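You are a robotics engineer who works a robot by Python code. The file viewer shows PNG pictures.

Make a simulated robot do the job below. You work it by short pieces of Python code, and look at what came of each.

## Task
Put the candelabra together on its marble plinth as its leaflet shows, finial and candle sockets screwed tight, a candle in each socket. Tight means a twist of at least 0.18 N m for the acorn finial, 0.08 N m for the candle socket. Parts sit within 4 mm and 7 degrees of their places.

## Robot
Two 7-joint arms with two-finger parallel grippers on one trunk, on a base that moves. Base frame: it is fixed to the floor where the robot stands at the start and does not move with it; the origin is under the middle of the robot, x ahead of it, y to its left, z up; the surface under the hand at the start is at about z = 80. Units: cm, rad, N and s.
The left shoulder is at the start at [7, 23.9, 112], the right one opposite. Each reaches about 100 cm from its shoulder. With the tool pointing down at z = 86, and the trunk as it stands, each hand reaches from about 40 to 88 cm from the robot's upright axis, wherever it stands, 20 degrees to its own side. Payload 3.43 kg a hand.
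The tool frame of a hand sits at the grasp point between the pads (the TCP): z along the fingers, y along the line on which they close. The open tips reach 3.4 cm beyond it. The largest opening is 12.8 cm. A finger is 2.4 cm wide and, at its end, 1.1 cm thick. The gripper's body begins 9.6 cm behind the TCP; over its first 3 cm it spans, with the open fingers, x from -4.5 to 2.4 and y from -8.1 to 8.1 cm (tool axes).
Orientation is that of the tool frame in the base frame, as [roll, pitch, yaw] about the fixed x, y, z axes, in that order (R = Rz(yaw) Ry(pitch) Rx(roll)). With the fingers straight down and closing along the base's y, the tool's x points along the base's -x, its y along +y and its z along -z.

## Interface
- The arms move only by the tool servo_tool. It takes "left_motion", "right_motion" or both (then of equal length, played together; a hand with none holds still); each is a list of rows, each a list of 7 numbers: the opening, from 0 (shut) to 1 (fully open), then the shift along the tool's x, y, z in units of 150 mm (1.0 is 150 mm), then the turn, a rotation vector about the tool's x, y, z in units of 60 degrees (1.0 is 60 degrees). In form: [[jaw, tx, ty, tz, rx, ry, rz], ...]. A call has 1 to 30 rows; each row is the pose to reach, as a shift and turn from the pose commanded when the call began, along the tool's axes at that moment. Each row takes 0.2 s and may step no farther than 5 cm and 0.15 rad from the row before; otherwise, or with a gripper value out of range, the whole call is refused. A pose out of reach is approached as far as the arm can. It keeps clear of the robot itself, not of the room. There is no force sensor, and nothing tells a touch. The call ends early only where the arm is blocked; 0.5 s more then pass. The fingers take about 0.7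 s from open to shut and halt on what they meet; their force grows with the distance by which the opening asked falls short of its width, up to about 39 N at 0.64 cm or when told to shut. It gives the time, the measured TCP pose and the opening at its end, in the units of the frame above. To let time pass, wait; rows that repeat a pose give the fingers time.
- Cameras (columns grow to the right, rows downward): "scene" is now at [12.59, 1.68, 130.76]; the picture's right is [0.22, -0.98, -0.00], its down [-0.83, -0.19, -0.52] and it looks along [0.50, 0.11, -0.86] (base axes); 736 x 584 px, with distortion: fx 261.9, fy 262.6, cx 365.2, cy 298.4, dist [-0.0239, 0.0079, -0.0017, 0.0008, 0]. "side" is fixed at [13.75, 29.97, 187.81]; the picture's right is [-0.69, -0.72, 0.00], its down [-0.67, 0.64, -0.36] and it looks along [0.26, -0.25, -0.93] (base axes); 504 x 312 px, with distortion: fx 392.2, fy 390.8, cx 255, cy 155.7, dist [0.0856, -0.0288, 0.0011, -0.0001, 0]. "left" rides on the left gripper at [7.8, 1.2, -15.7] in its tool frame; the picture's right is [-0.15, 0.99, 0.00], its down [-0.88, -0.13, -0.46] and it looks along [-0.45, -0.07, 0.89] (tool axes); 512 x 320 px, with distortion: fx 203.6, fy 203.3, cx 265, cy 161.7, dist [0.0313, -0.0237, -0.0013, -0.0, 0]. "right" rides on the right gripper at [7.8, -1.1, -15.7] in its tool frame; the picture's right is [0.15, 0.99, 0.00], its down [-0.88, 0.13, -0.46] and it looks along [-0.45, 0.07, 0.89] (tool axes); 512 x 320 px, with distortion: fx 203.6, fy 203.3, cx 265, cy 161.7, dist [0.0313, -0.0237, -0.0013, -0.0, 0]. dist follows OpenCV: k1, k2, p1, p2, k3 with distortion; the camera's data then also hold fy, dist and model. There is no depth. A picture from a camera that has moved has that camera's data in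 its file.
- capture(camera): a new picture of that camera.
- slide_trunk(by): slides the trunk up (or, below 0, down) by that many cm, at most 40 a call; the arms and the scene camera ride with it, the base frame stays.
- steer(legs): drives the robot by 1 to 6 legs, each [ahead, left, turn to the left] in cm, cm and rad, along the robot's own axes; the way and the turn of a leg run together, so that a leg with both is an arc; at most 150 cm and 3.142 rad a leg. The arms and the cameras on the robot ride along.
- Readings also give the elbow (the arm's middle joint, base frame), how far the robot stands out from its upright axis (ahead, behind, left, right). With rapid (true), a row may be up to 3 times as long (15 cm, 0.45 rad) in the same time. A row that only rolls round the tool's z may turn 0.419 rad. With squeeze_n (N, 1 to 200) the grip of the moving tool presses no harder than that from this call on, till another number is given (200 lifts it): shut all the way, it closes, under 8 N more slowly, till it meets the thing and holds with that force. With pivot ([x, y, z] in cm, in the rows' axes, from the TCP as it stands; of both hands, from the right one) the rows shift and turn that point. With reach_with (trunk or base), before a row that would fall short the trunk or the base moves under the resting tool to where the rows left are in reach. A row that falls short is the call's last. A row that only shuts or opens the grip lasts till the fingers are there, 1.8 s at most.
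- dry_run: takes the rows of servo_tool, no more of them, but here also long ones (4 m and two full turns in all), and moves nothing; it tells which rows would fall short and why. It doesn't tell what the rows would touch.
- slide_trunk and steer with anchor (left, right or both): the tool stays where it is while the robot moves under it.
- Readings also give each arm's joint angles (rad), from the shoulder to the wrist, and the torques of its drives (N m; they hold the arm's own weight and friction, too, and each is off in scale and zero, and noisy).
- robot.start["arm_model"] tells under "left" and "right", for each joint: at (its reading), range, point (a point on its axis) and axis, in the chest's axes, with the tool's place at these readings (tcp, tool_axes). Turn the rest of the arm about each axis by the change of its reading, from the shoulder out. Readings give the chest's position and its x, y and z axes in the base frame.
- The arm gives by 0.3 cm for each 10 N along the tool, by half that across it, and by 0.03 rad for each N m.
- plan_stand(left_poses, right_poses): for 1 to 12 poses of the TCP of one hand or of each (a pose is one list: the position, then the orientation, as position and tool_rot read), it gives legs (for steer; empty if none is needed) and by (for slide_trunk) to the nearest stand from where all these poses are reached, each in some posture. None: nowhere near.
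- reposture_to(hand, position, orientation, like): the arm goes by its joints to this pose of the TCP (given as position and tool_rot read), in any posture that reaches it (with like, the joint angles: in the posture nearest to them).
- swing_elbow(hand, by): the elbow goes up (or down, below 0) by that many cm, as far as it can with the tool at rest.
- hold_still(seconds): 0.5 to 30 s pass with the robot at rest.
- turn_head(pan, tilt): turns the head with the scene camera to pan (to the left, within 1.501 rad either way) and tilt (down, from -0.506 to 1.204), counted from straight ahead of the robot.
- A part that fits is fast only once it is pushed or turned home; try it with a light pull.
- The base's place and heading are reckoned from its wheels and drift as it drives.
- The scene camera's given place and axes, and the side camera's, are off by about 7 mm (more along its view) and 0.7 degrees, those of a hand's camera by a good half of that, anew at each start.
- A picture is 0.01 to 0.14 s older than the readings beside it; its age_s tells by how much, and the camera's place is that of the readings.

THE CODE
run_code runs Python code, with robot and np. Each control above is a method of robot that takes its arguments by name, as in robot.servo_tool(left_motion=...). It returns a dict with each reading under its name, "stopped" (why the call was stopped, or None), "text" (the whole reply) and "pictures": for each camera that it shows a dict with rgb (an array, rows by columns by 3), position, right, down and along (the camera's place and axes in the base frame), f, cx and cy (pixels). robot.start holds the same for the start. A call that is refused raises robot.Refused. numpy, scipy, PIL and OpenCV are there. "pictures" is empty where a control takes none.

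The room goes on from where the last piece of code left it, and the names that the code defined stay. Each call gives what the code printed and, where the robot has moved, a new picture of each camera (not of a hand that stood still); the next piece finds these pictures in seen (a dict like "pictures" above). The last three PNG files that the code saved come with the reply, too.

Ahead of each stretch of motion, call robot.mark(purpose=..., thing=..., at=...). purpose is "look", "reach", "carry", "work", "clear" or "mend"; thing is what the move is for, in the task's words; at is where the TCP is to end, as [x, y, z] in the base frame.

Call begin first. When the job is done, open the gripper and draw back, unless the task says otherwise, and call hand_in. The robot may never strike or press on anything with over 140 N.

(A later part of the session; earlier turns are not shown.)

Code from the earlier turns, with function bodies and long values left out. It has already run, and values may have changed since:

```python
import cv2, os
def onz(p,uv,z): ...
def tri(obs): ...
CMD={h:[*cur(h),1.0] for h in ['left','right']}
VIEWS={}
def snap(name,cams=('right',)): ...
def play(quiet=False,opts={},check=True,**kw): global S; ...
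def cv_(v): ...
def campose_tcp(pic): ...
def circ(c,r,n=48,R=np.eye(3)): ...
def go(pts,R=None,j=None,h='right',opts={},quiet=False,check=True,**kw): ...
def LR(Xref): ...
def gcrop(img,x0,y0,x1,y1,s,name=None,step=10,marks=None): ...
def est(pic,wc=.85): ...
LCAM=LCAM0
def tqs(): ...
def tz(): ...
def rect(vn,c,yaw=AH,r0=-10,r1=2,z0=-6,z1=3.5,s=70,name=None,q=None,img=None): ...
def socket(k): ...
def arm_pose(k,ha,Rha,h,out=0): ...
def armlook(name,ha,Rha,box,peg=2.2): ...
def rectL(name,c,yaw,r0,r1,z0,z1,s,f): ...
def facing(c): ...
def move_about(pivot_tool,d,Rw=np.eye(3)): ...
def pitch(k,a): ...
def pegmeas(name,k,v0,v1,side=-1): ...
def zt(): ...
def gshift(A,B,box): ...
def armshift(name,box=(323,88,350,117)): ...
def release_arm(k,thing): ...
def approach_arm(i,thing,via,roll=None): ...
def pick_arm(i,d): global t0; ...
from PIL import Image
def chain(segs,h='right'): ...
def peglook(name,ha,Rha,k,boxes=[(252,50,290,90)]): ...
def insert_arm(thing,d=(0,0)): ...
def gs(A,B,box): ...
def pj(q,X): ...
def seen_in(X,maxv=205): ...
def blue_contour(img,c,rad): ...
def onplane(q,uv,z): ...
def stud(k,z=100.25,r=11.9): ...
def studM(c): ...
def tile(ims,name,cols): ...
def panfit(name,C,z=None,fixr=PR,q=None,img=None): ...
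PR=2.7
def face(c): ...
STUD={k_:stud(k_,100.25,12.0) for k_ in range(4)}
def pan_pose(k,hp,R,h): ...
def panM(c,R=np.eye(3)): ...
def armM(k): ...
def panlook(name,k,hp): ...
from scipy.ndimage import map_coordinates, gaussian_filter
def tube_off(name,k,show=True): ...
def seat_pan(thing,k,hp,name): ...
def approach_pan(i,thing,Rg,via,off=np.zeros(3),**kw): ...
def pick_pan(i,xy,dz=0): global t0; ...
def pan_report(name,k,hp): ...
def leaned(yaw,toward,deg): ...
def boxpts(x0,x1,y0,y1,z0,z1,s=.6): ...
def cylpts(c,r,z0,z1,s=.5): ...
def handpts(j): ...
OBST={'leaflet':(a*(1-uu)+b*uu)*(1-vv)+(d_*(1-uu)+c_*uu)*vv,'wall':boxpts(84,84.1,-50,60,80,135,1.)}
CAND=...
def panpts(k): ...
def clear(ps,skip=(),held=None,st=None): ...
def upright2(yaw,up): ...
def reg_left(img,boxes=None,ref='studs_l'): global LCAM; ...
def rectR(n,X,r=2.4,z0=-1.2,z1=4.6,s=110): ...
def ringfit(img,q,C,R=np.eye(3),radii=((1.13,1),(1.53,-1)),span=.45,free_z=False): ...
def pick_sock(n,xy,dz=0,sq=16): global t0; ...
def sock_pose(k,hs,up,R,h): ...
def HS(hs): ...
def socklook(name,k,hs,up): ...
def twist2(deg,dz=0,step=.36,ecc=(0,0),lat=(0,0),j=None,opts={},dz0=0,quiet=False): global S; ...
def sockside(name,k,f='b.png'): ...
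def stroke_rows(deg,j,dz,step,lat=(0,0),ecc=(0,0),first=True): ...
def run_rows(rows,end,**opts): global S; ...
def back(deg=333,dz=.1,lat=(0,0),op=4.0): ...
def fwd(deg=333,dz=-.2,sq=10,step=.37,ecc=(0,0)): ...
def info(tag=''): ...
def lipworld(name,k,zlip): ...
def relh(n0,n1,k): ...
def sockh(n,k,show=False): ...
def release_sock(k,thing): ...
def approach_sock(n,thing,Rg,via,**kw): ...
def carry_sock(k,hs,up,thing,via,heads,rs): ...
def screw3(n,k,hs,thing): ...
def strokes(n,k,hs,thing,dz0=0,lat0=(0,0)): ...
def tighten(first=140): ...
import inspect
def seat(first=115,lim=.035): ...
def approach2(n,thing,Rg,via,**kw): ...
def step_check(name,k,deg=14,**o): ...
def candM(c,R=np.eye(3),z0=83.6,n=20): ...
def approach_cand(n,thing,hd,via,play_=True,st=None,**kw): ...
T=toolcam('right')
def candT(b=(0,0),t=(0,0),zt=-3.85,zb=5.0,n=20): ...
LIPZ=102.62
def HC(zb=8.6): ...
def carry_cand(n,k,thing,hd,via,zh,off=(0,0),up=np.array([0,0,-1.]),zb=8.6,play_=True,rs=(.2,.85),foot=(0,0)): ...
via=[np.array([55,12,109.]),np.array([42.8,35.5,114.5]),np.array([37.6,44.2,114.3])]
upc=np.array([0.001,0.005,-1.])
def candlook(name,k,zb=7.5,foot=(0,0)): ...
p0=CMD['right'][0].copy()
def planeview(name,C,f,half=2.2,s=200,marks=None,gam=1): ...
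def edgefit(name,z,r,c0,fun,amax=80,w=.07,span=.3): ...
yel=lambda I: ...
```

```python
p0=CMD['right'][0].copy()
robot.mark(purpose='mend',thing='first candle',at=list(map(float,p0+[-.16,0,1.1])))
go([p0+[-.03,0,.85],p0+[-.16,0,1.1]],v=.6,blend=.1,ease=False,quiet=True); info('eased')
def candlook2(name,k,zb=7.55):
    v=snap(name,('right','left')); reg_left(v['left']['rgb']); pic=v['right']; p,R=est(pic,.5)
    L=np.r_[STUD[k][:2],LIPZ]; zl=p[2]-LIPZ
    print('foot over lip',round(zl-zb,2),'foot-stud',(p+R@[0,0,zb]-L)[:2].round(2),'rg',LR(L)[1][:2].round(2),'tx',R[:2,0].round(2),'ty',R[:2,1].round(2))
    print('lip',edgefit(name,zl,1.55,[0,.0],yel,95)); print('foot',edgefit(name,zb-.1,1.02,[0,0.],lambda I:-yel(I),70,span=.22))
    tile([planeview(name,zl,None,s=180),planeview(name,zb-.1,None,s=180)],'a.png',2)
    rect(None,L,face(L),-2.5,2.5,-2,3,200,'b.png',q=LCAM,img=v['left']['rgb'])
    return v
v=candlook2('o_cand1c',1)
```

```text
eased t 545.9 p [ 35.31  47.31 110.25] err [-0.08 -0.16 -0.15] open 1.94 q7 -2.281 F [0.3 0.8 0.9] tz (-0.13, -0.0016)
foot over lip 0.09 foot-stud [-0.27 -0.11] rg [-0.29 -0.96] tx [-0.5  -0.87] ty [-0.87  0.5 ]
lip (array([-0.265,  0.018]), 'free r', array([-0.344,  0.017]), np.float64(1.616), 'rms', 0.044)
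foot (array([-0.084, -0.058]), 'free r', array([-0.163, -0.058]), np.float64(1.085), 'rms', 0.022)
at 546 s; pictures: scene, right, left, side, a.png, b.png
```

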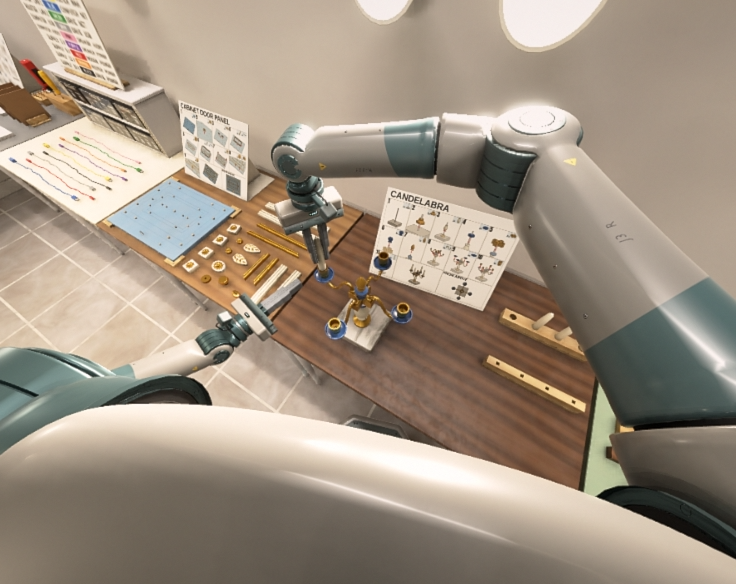

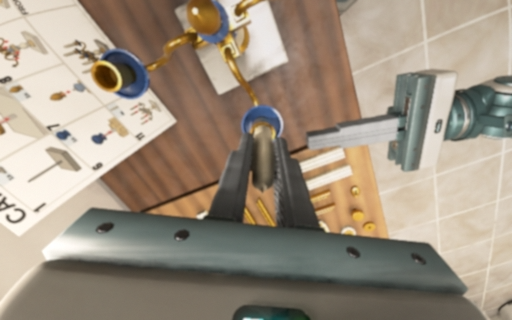

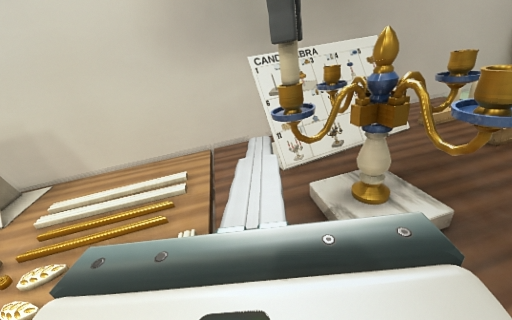

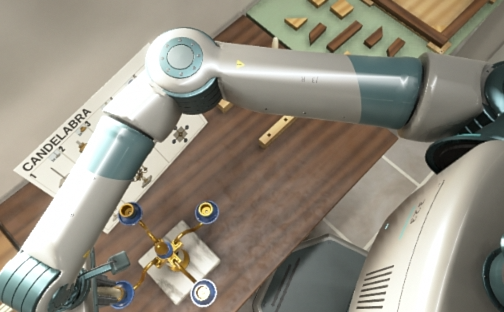

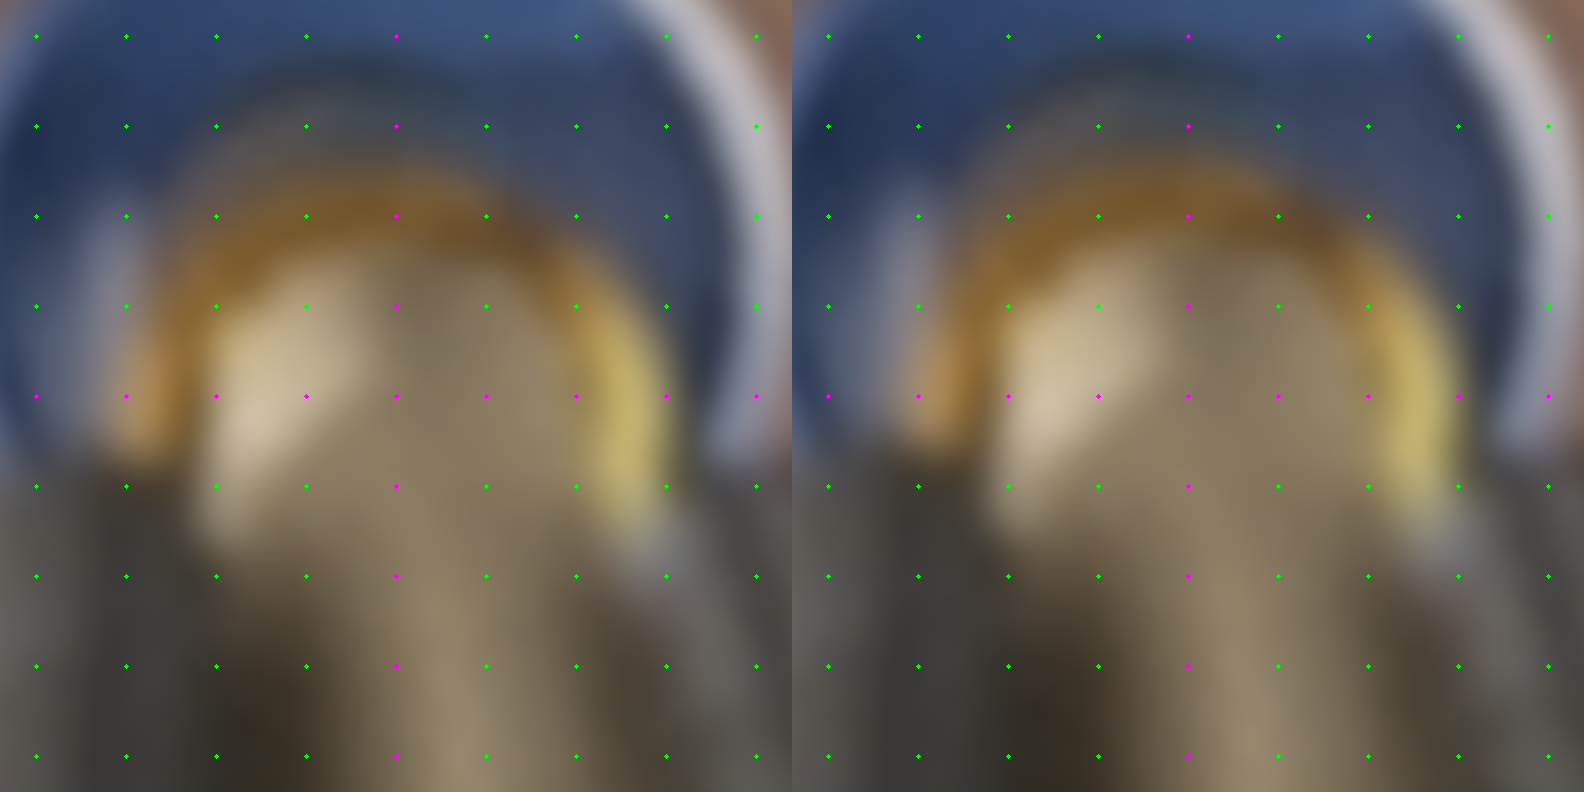

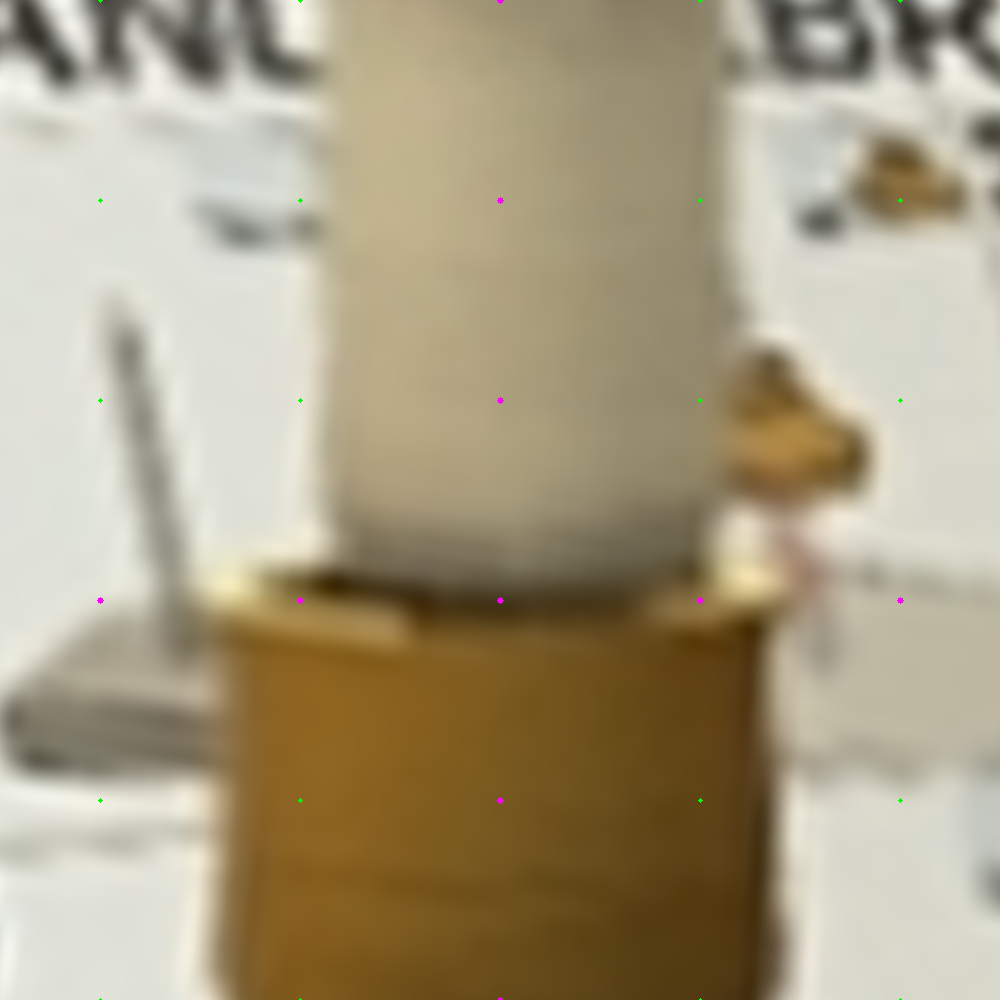

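```python
p0=CMD['right'][0].copy(); t0=tqs()
robot.mark(purpose='carry',thing='first candle',at=list(map(float,p0+[.06,.1,-2.5])))
go([p0+[.06,.10,0],p0+[.06,.10,-.05],p0+[.06,.10,-.75]],n=4,blend=.03,ease=False,quiet=True); info('dip')
v=candlook2('o_cand1d',1)
```

```text
dip t 547.0 p [ 35.43  47.4  109.59] err [-0.02 -0.17 -0.06] open 1.94 q7 -2.286 F [-0.2 -1.1  1.5] tz (-0.16, -0.0016)
foot over lip -0.63 foot-stud [-0.08 -0.05] rg [-0.29 -0.96] tx [-0.5  -0.87] ty [-0.87  0.5 ]
lip (array([-0.063,  0.048]), 'free r', array([-0.066,  0.047]), np.float64(1.552), 'rms', 0.045)
foot (array([-0.16 , -0.004]), 'free r', array([-0.371, -0.015]), np.float64(1.188), 'rms', 0.058)
at 547 s; pictures: scene, right, side, a.png, b.png
```

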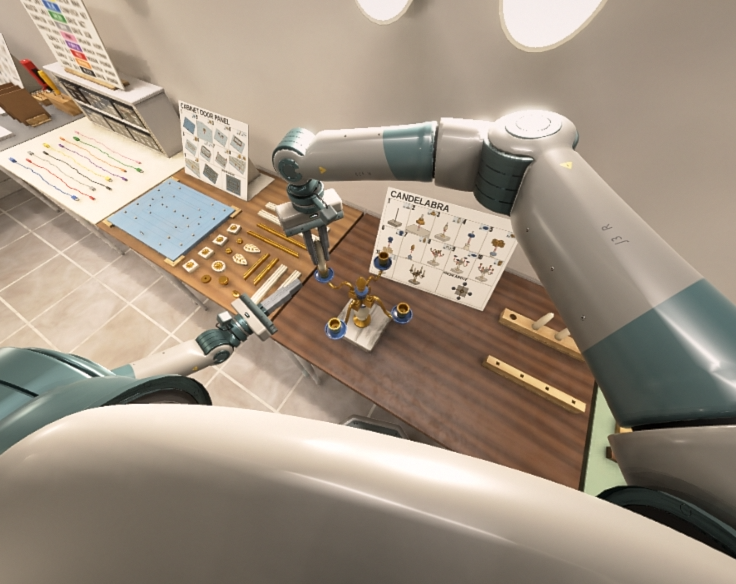

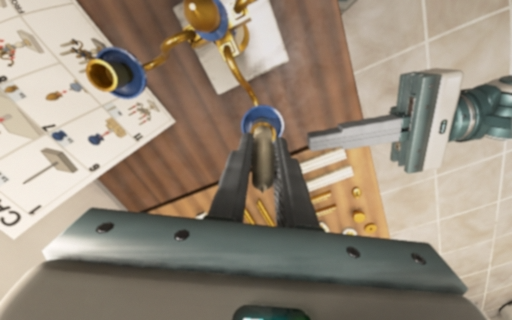

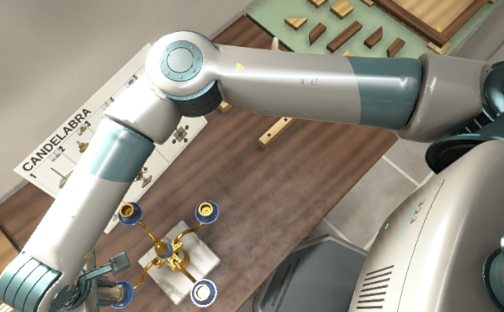

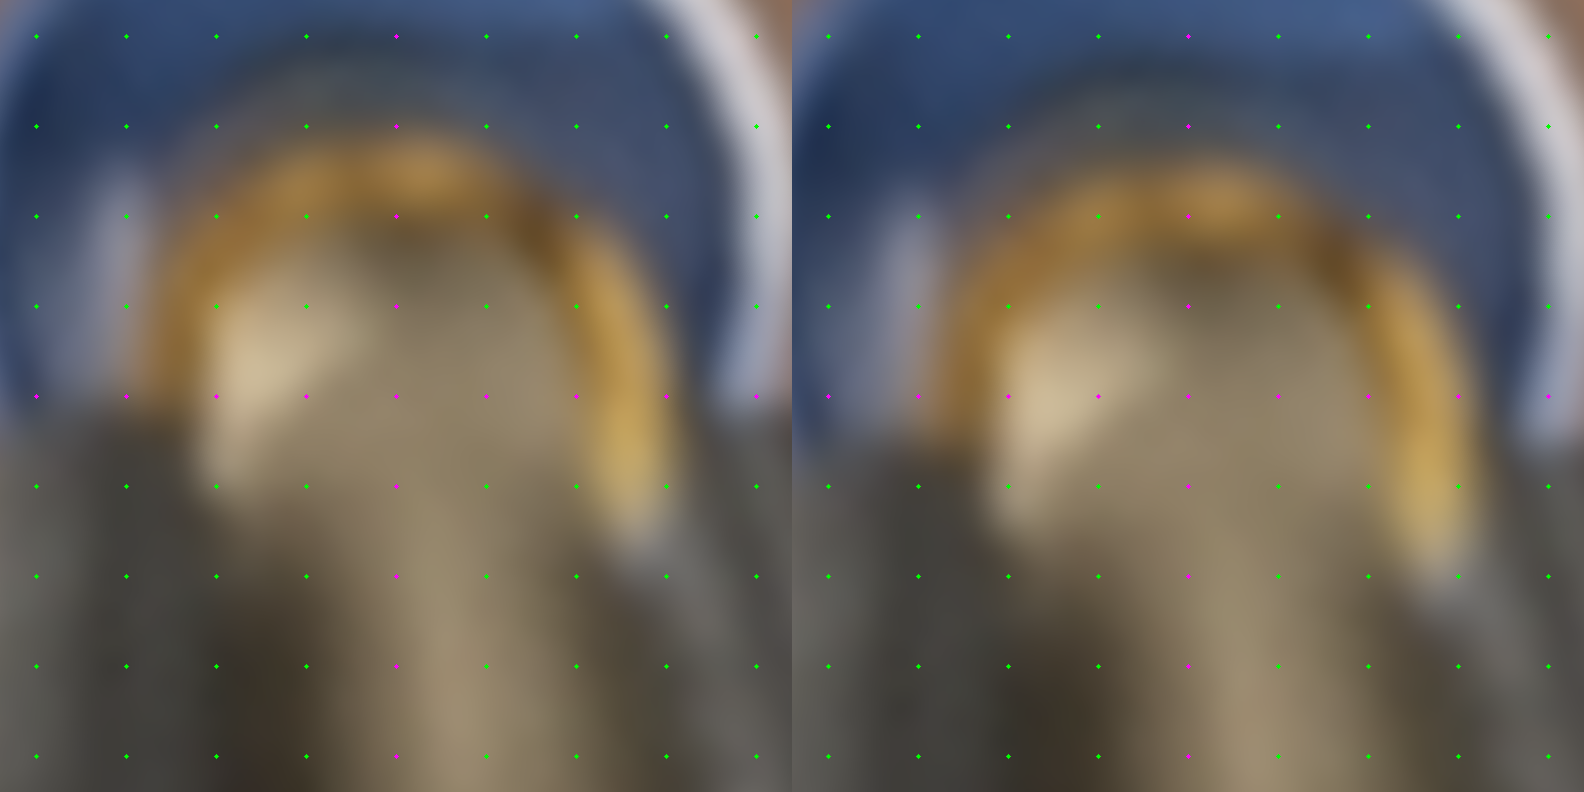

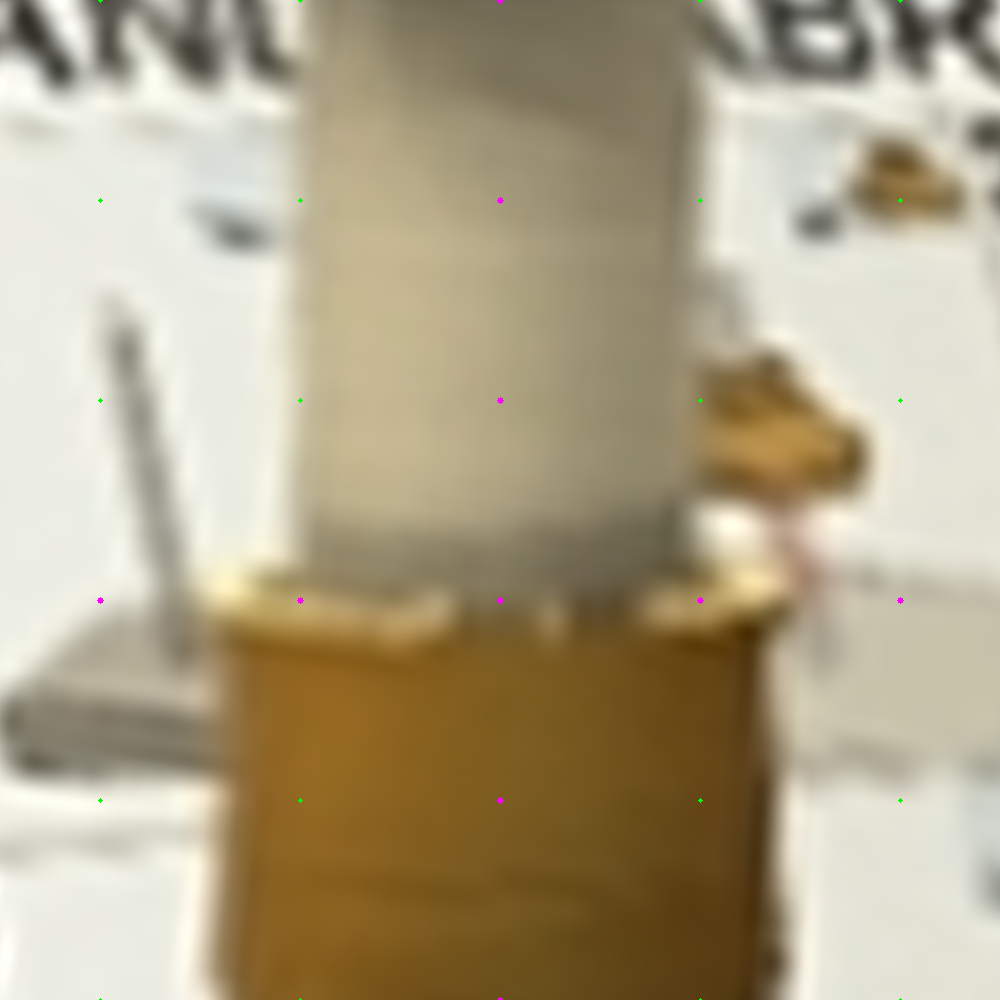

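```python
p0=CMD['right'][0].copy()
go([[p0[0],p0[1],107.65]],v=.7,quiet=True); info('home')
def candside(name,k,f='b.png',z0=-4,z1=5.5,s=100):
    v=snap(name,('right','left')); reg_left(v['left']['rgb']); L=np.r_[STUD[k][:2],LIPZ]
    return Image.fromarray(rect(None,L,face(L),-3.2,3.2,z0,z1,s,f,q=LCAM,img=v['left']['rgb']))
im1=candside('s_cand1',1,None); L=np.r_[STUD[1][:2],LIPZ]
reg_left(VIEWS['o_cand1d_l']['rgb']); im0=Image.fromarray(rect(None,L,face(L),-3.2,3.2,-4,5.5,100,None,q=LCAM,img=VIEWS['o_cand1d_l']['rgb']))
tile([im0,im1],'b.png',2)
tile([Image.fromarray(np.array(gcrop(VIEWS[n+'_r']['rgb'],230,100,300,205,8))) for n in ('g_cand1','o_cand1d','s_cand1')],'a.png',3)
```

```text
home t 548.3 p [ 35.48  47.41 107.99] err [ 0.03 -0.16  0.34] open 1.94 q7 -2.292 F [ 0.6 -0.2  4.7] tz (0.01, -0.0016)
at 548 s; pictures: scene, right, side, b.png, a.png
```

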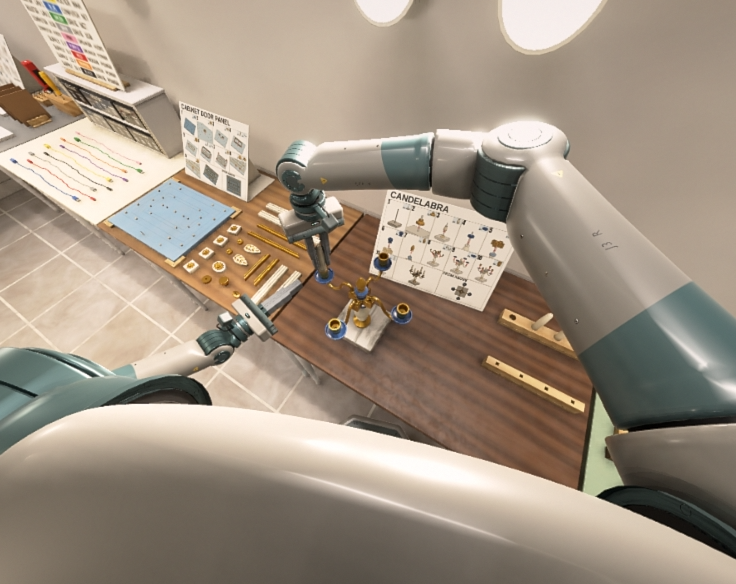

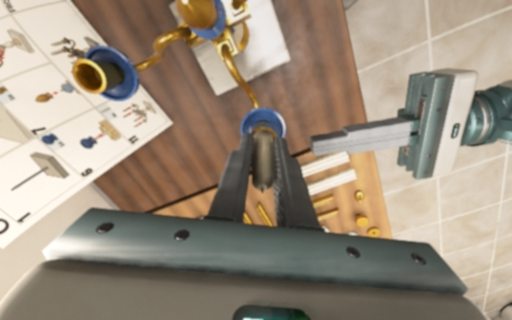

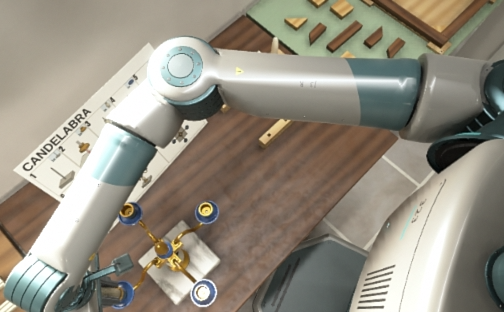

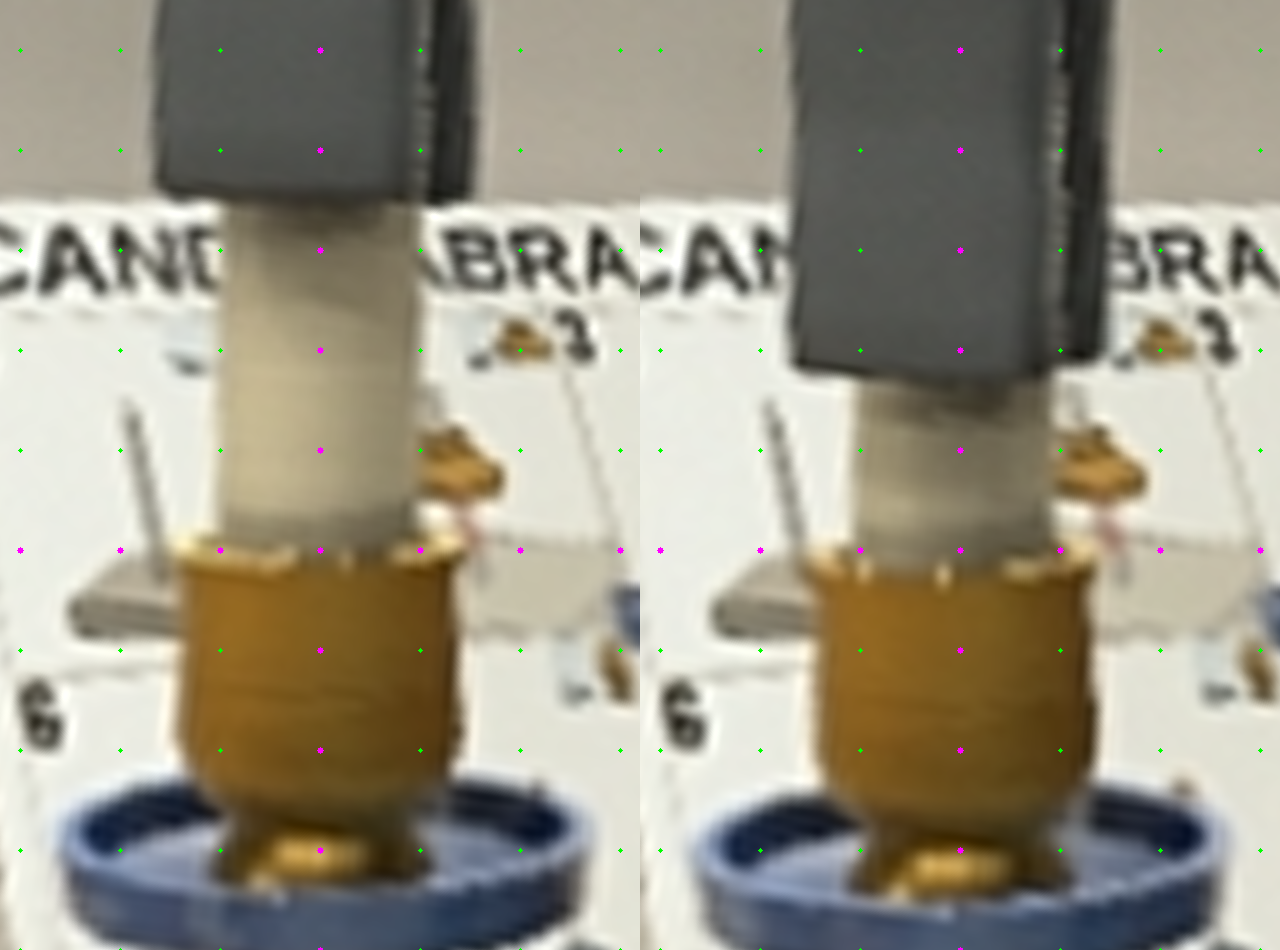

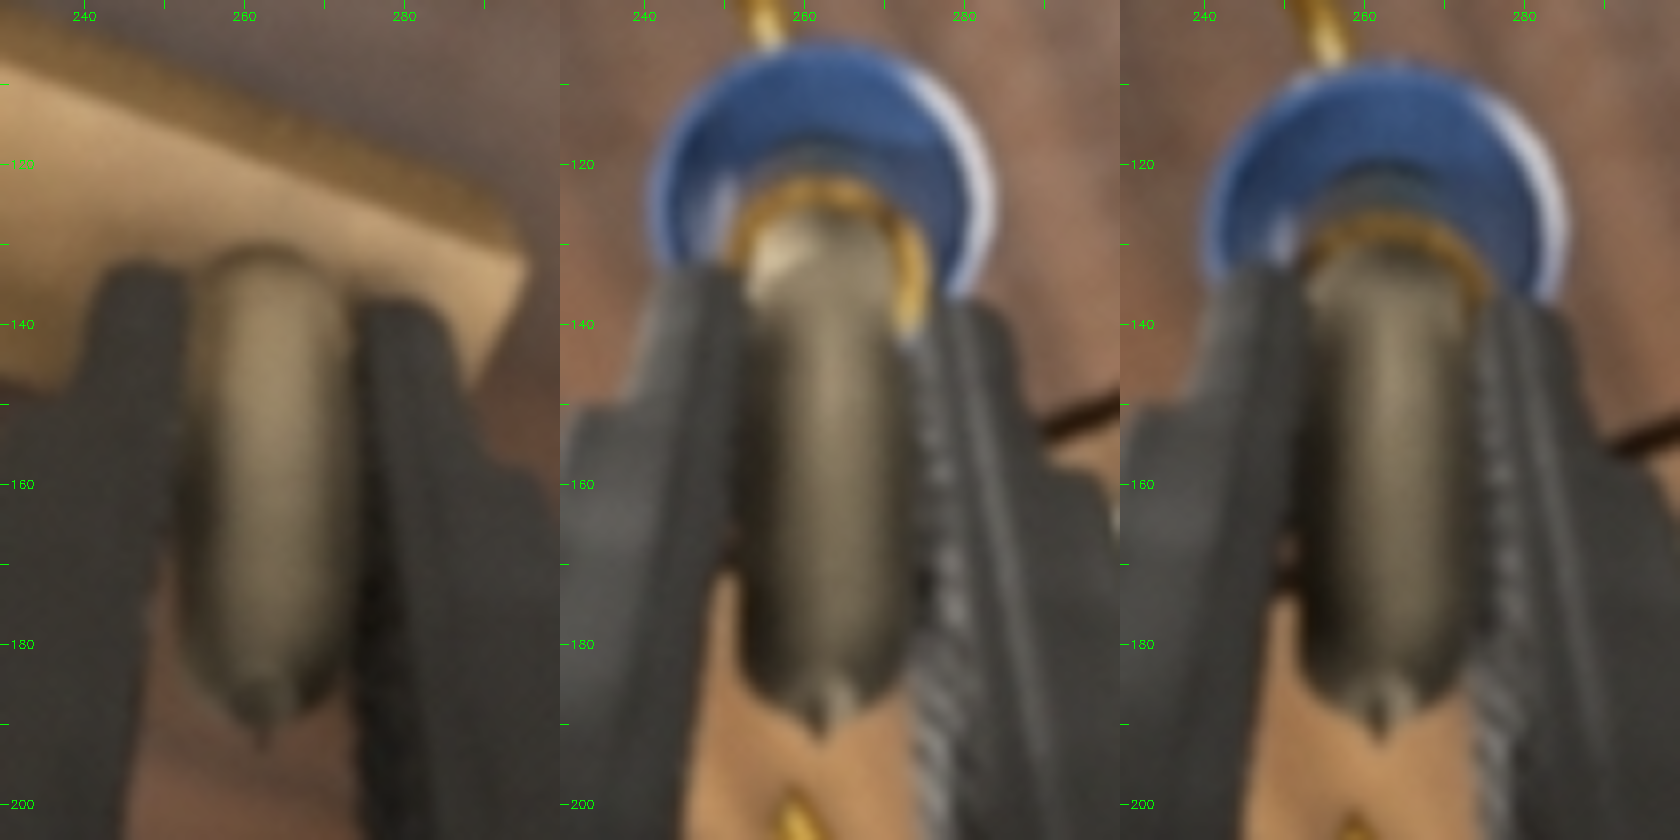

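```python
p0=CMD['right'][0].copy()
robot.mark(purpose='work',thing='first candle',at=list(map(float,p0)))
go([[p0[0],p0[1],108.5]],v=.6,ease=False,quiet=True); info('pull')
im2=candside('s_cand1p',1,None); tile([im0,im1,im2],'b.png',3)
```

```text
pull t 549.3 p [ 35.47  47.5  108.44] err [ 0.02 -0.07 -0.06] open 1.94 q7 -2.29 F [-0.4 -1.2 -0.5] tz (-0.05, -0.0016)
at 549 s; pictures: scene, right, side, b.png
```

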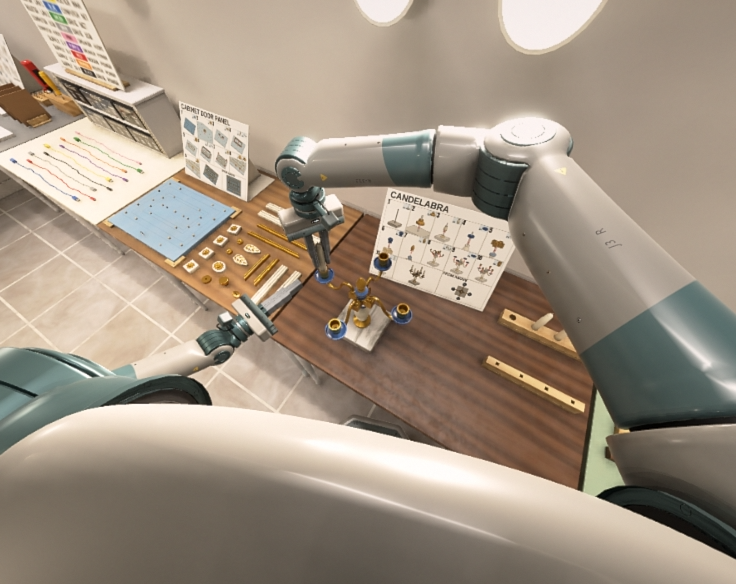

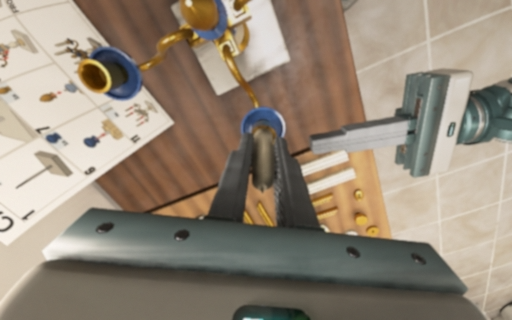

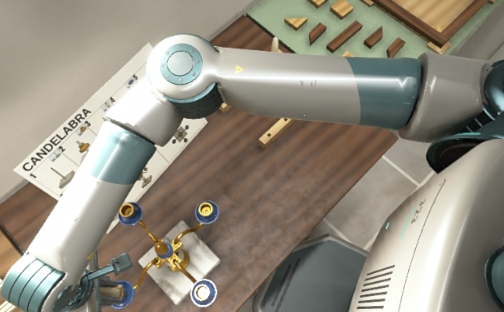

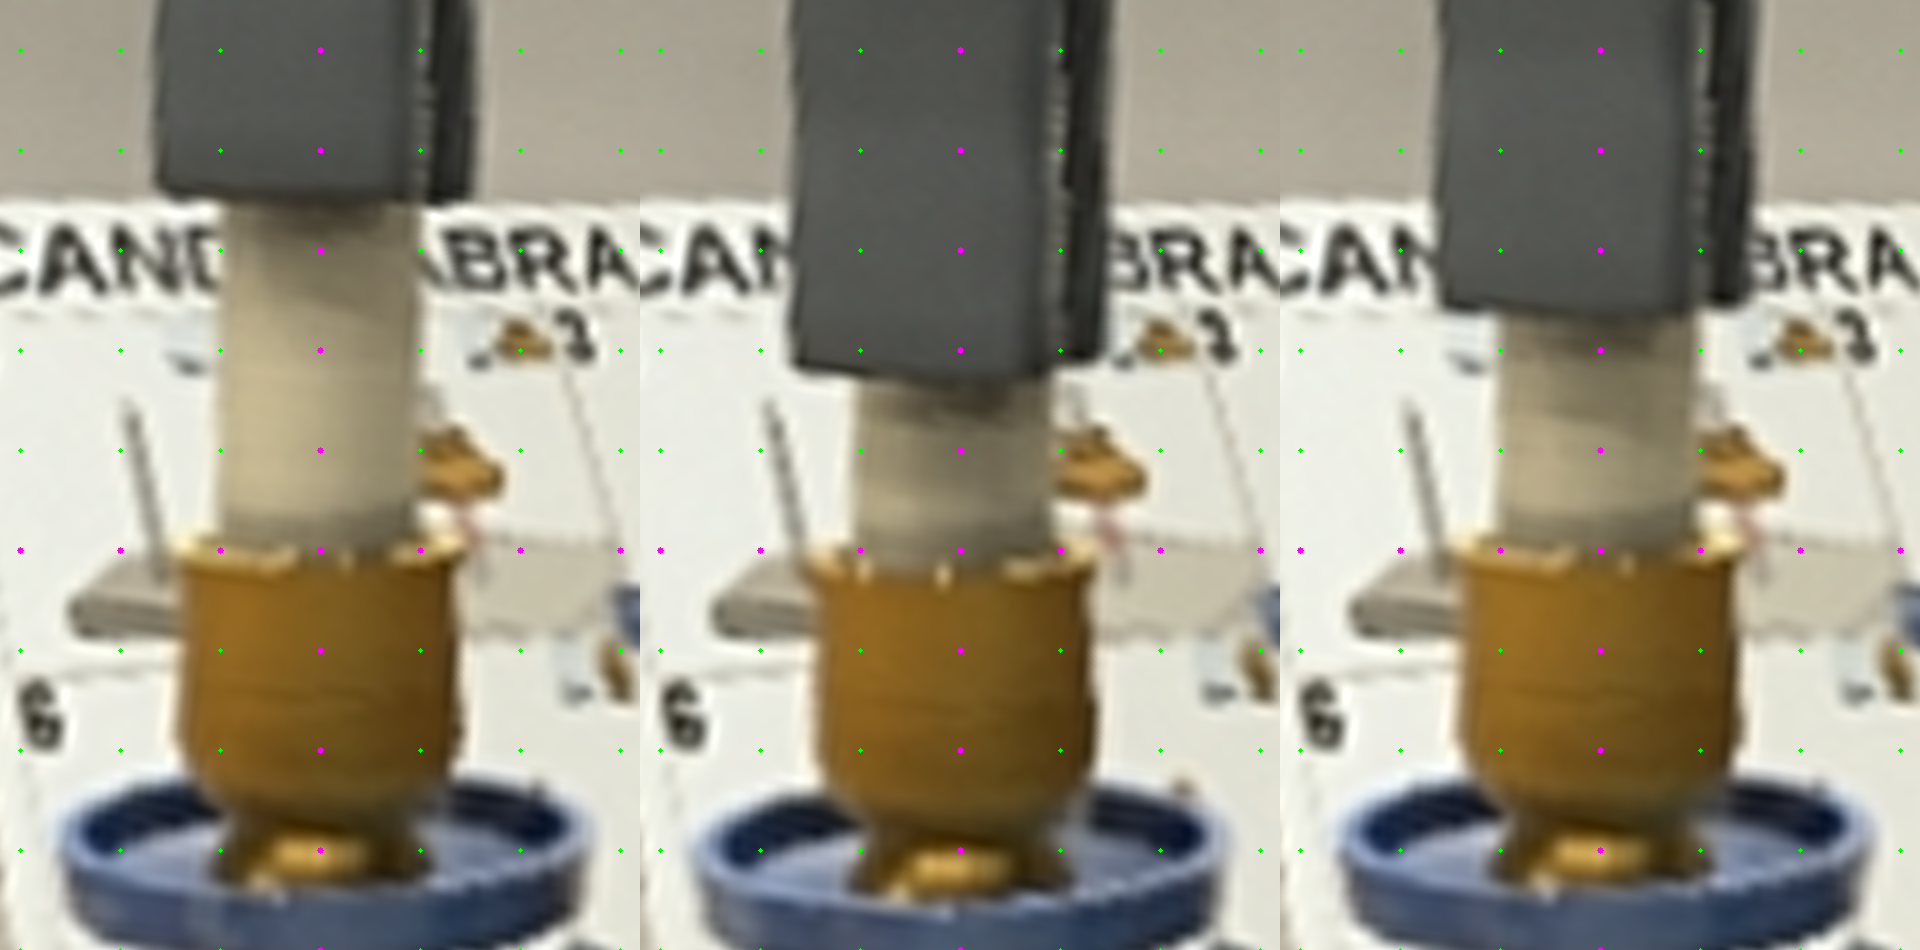

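```python
go([[p0[0],p0[1],107.4]],v=.6,ease=False,quiet=True); info('press')
im3=candside('s_cand1q',1,None); tile([im2,im1,im3],'b.png',3)
def gap(name,k):
    "fingertip height and pan height in the side picture"
    img=VIEWS[name+'_l']['rgb']; reg_left(img); L=np.r_[STUD[k][:2],LIPZ]; e,rg=LR(L); z=np.arange(-5,5,.02)
    def prof(r): 
        P=[pj(LCAM,L+a*rg+z[:,None]*[0,0,1]) for a in r]
        return np.mean([np.stack([map_coordinates(img[...,c].astype(float),[p[:,1],p[:,0]],order=3,mode='nearest') for c in range(3)],-1) for p in P],0)
    A=prof(np.linspace(-.8,-.3,5)); g=np.gradient(gaussian_filter(A.sum(1),3)); m=z>.8; tip=z[m][g[m].argmin()]
    B=prof(np.linspace(-.8,.8,9)); g=np.gradient(gaussian_filter(B[:,2]-B[:,0],3)); m=(z>-3.9)&(z<-3); pan=z[m][g[m].argmin()]
    return round(tip,2),round(pan,2),round(tip-pan,2)
for n in ('o_cand1d','s_cand1','s_cand1p','s_cand1q'): print(n,gap(n,1))
```

```text
press t 550.0 p [ 35.35  47.63 107.86] err [-0.1   0.06  0.46] open 1.94 q7 -2.292 F [ 0.6  0.6 10.6] tz (0.01, 0.0014)
o_cand1d (np.float64(3.44), np.float64(-3.34), np.float64(6.78))
s_cand1 (np.float64(1.68), np.float64(-3.46), np.float64(5.14))
s_cand1p (np.float64(2.3), np.float64(-3.32), np.float64(5.62))
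s_cand1q (np.float64(1.54), np.float64(-3.66), np.float64(5.2))
at 550 s; pictures: scene, right, left, side, b.png
```

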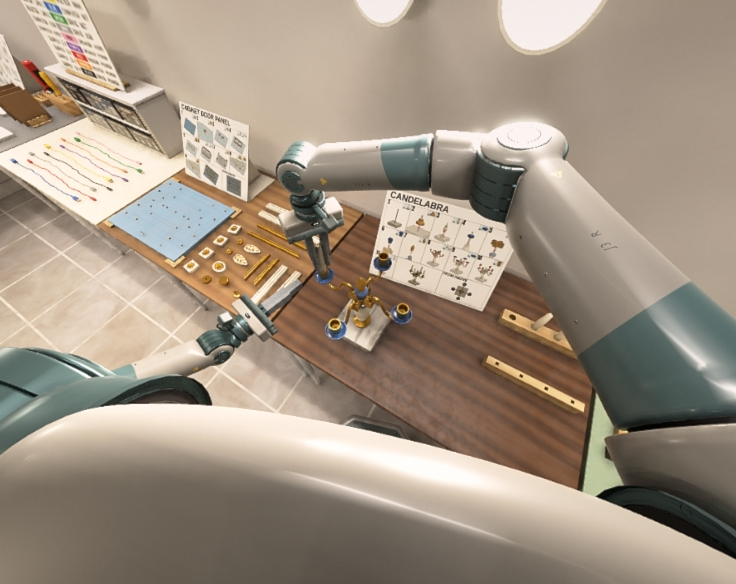

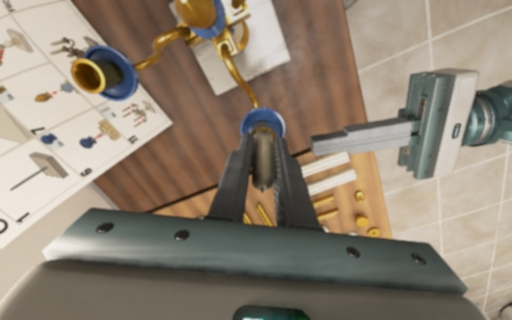

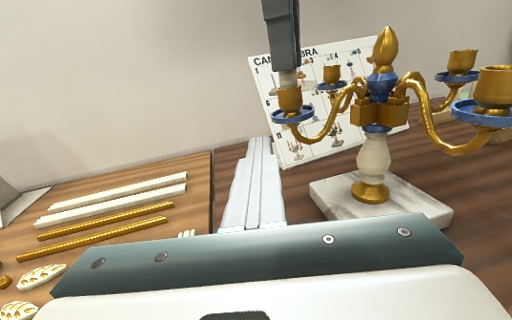

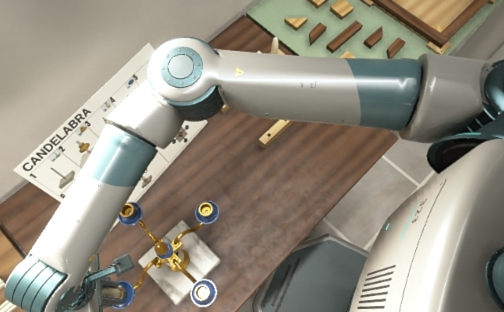

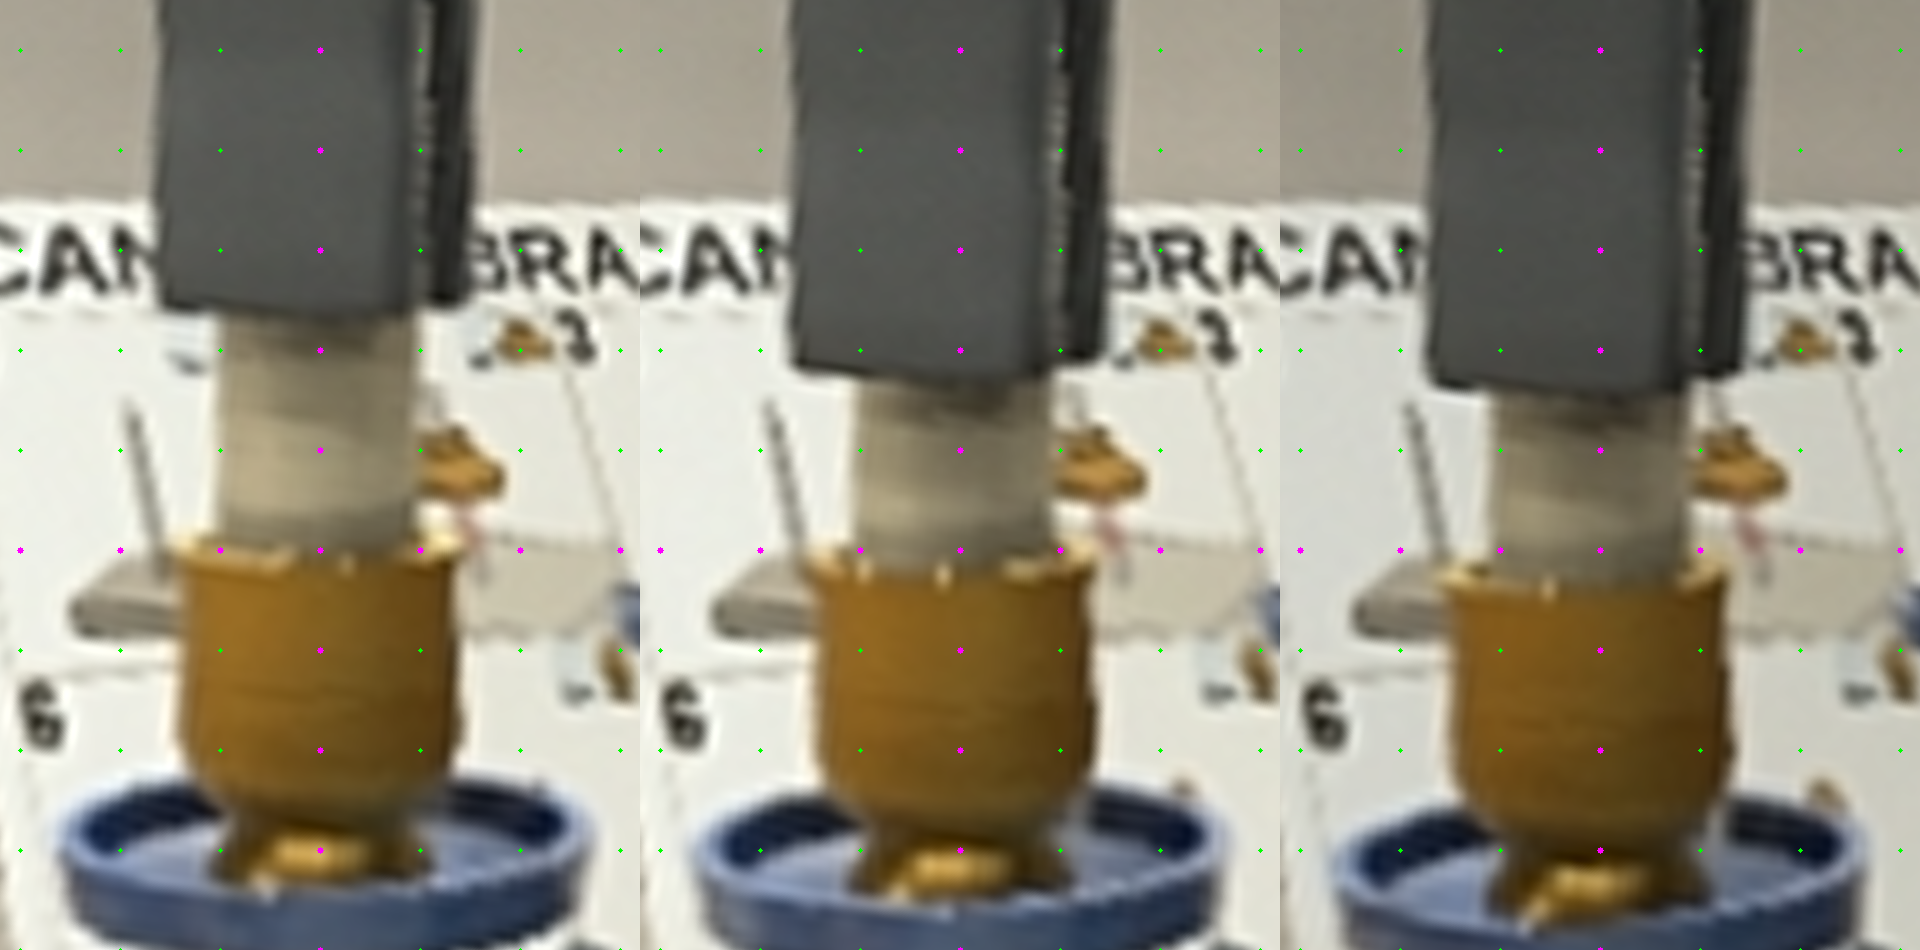

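```python
ims=[]
for vn,c in (('a_cand1_r',(155,155)),('a_pan4_r',(396,48)),('a_sockD_r',(490,80)),('a_cand1_r',(30,115)),('a_sockD_r',(379,69)),('g_sockD_r',(412,77)),('a_sockD_r',(242,60)),('g_sockD_r',(215,64))):
    x0=min(c[0]-16,480); ims.append(Image.fromarray(np.array(gcrop(VIEWS[vn]['rgb'],x0,c[1]-16,x0+32,c[1]+16,14,None,5))))
tile(ims,'a.png',4)
```

```text
at 550 s; pictures: a.png
```

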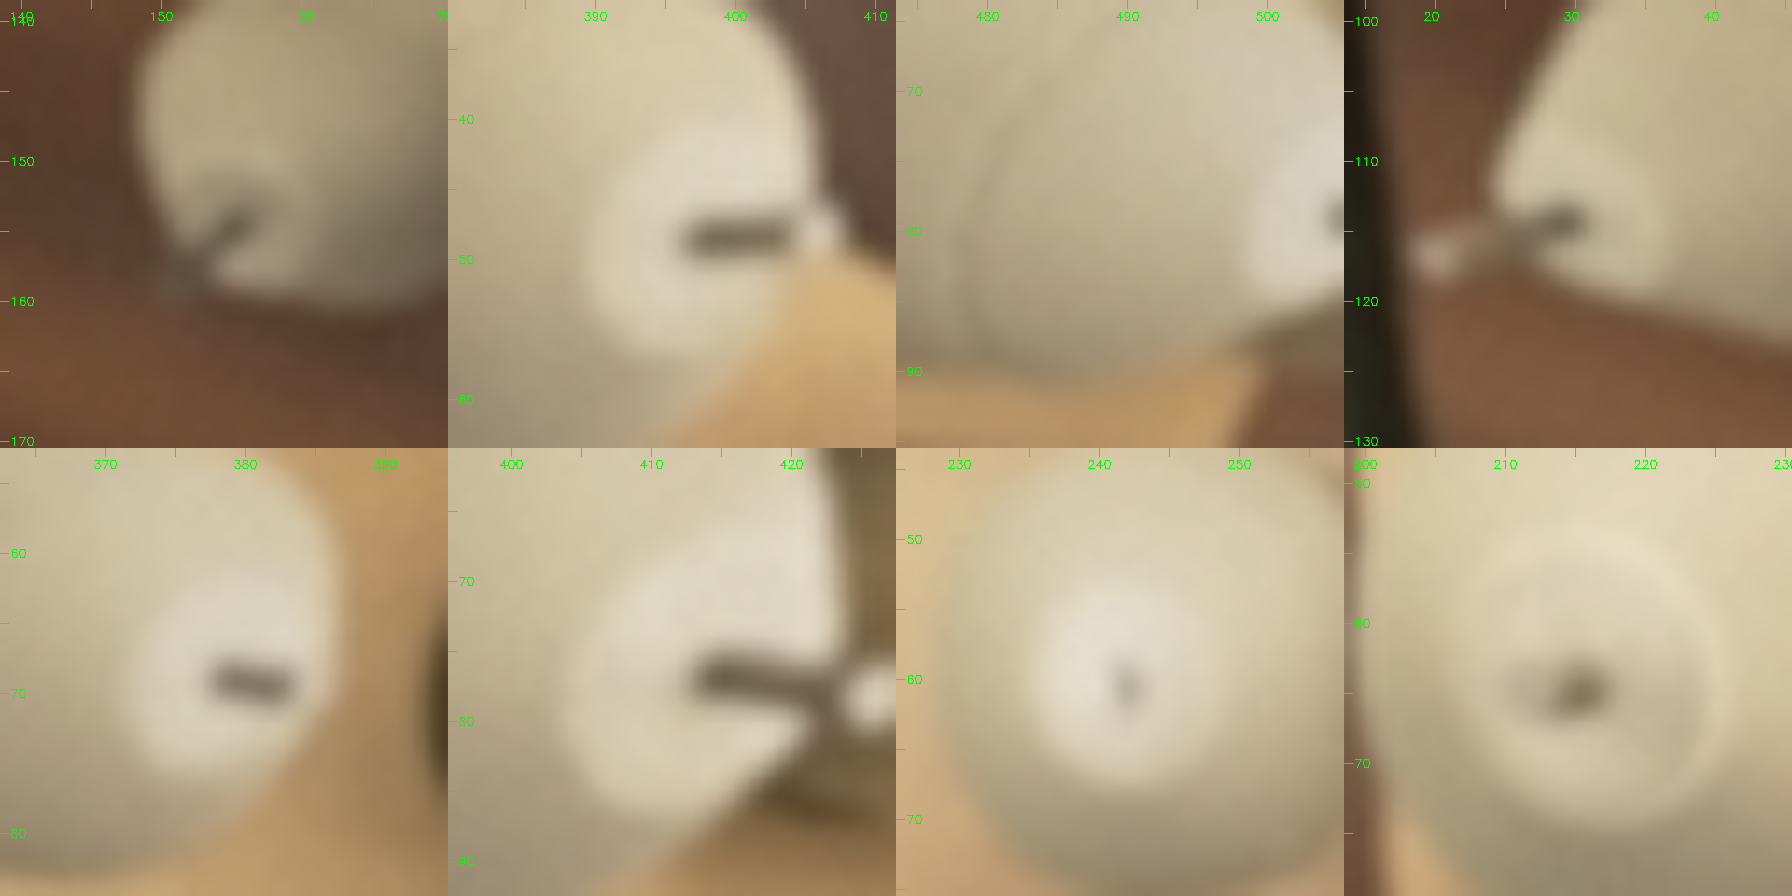

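```python
print(tri([(cv_('a_cand1_r'),(155.3,154.5)),(cv_('a_pan4_r'),(397.5,48.8)),(cv_('a_sockD_r'),(505.5,79.1))]))
print(tri([(cv_('a_cand1_r'),(29.7,114.3)),(cv_('a_sockD_r'),(378.7,69.1)),(cv_('g_sockD_r'),(414.3,76.9))]))
print(tri([(cv_('a_sockD_r'),(242.2,60.5)),(cv_('g_sockD_r'),(215.7,64.8))]))
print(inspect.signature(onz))
for vn,uv in (('a_sockD_r',(242.2,60.5)),('g_sockD_r',(215.7,64.8))): print(onz(cv_(vn),uv,92.55))
```

```text
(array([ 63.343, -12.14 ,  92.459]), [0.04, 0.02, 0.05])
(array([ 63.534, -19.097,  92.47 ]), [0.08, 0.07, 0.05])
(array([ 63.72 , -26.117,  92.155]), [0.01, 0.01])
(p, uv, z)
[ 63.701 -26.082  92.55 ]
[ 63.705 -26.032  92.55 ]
at 550 s; pictures: none, as the robot has not moved
```

```python
CAND[2]=np.array([63.33,-12.14,92.47]); CAND[3]=np.array([63.53,-19.1,92.47]); CAND[4]=np.array([63.71,-26.07,92.47])
for n in (2,3,4): OBST['cand%d'%n]=np.vstack([cylpts(CAND[n],1.05,83,91.3),cylpts(CAND[n],.45,91.3,93.2)])
def release_cand(k,thing,z=108.05):
    p0,R0,j0=CMD['right']; p1=np.r_[p0[:2],z]
    robot.mark(purpose='clear',thing=thing,at=list(map(float,p1+[0,0,10])))
    play(check=False,quiet=True,right=[(p1,R0,0),(p1,R0,4.0/12.8)])
    OBST['lit%d'%k]=np.vstack([cylpts(STUD[k],1.1,102.6,110.8),cylpts(STUD[k],.7,110.8,112.7)])
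    return p1
OBST['lit1']=np.vstack([cylpts(STUD[1],1.1,102.6,110.8),cylpts(STUD[1],.7,110.8,112.7)])
p1=np.r_[CMD['right'][0][:2],108.05]; st=[p1,CMD['right'][1],4/12.8]
via=[p1+[0,0,11.5],np.array([47,22.,116.]),np.array([62,-9.4,103.5])]
ps=approach_cand(2,'second candle',15,via,False,st,rs=(.2,.75),js=(0,.15)); print([p.round(1) for p,_,_ in ps[:7]])
```

```text
24 49.3 65.3 {'cand2': (1.3, 21), 'cand3': (1.6, 23), 'sock1': (2.2, 0), 'lit1': (0.8, 0)} every row is in reach
[array([ 35.5,  47.6, 109.1]), array([ 35.5,  47.6, 112.2]), array([ 35.5,  47.6, 116.3]), array([ 36.4,  45.5, 119.2]), array([ 38.1,  41.8, 118.8]), array([ 39.7,  38.1, 118.2]), array([ 41.4,  34.4, 117.7])]
at 550 s; pictures: scene, side
```

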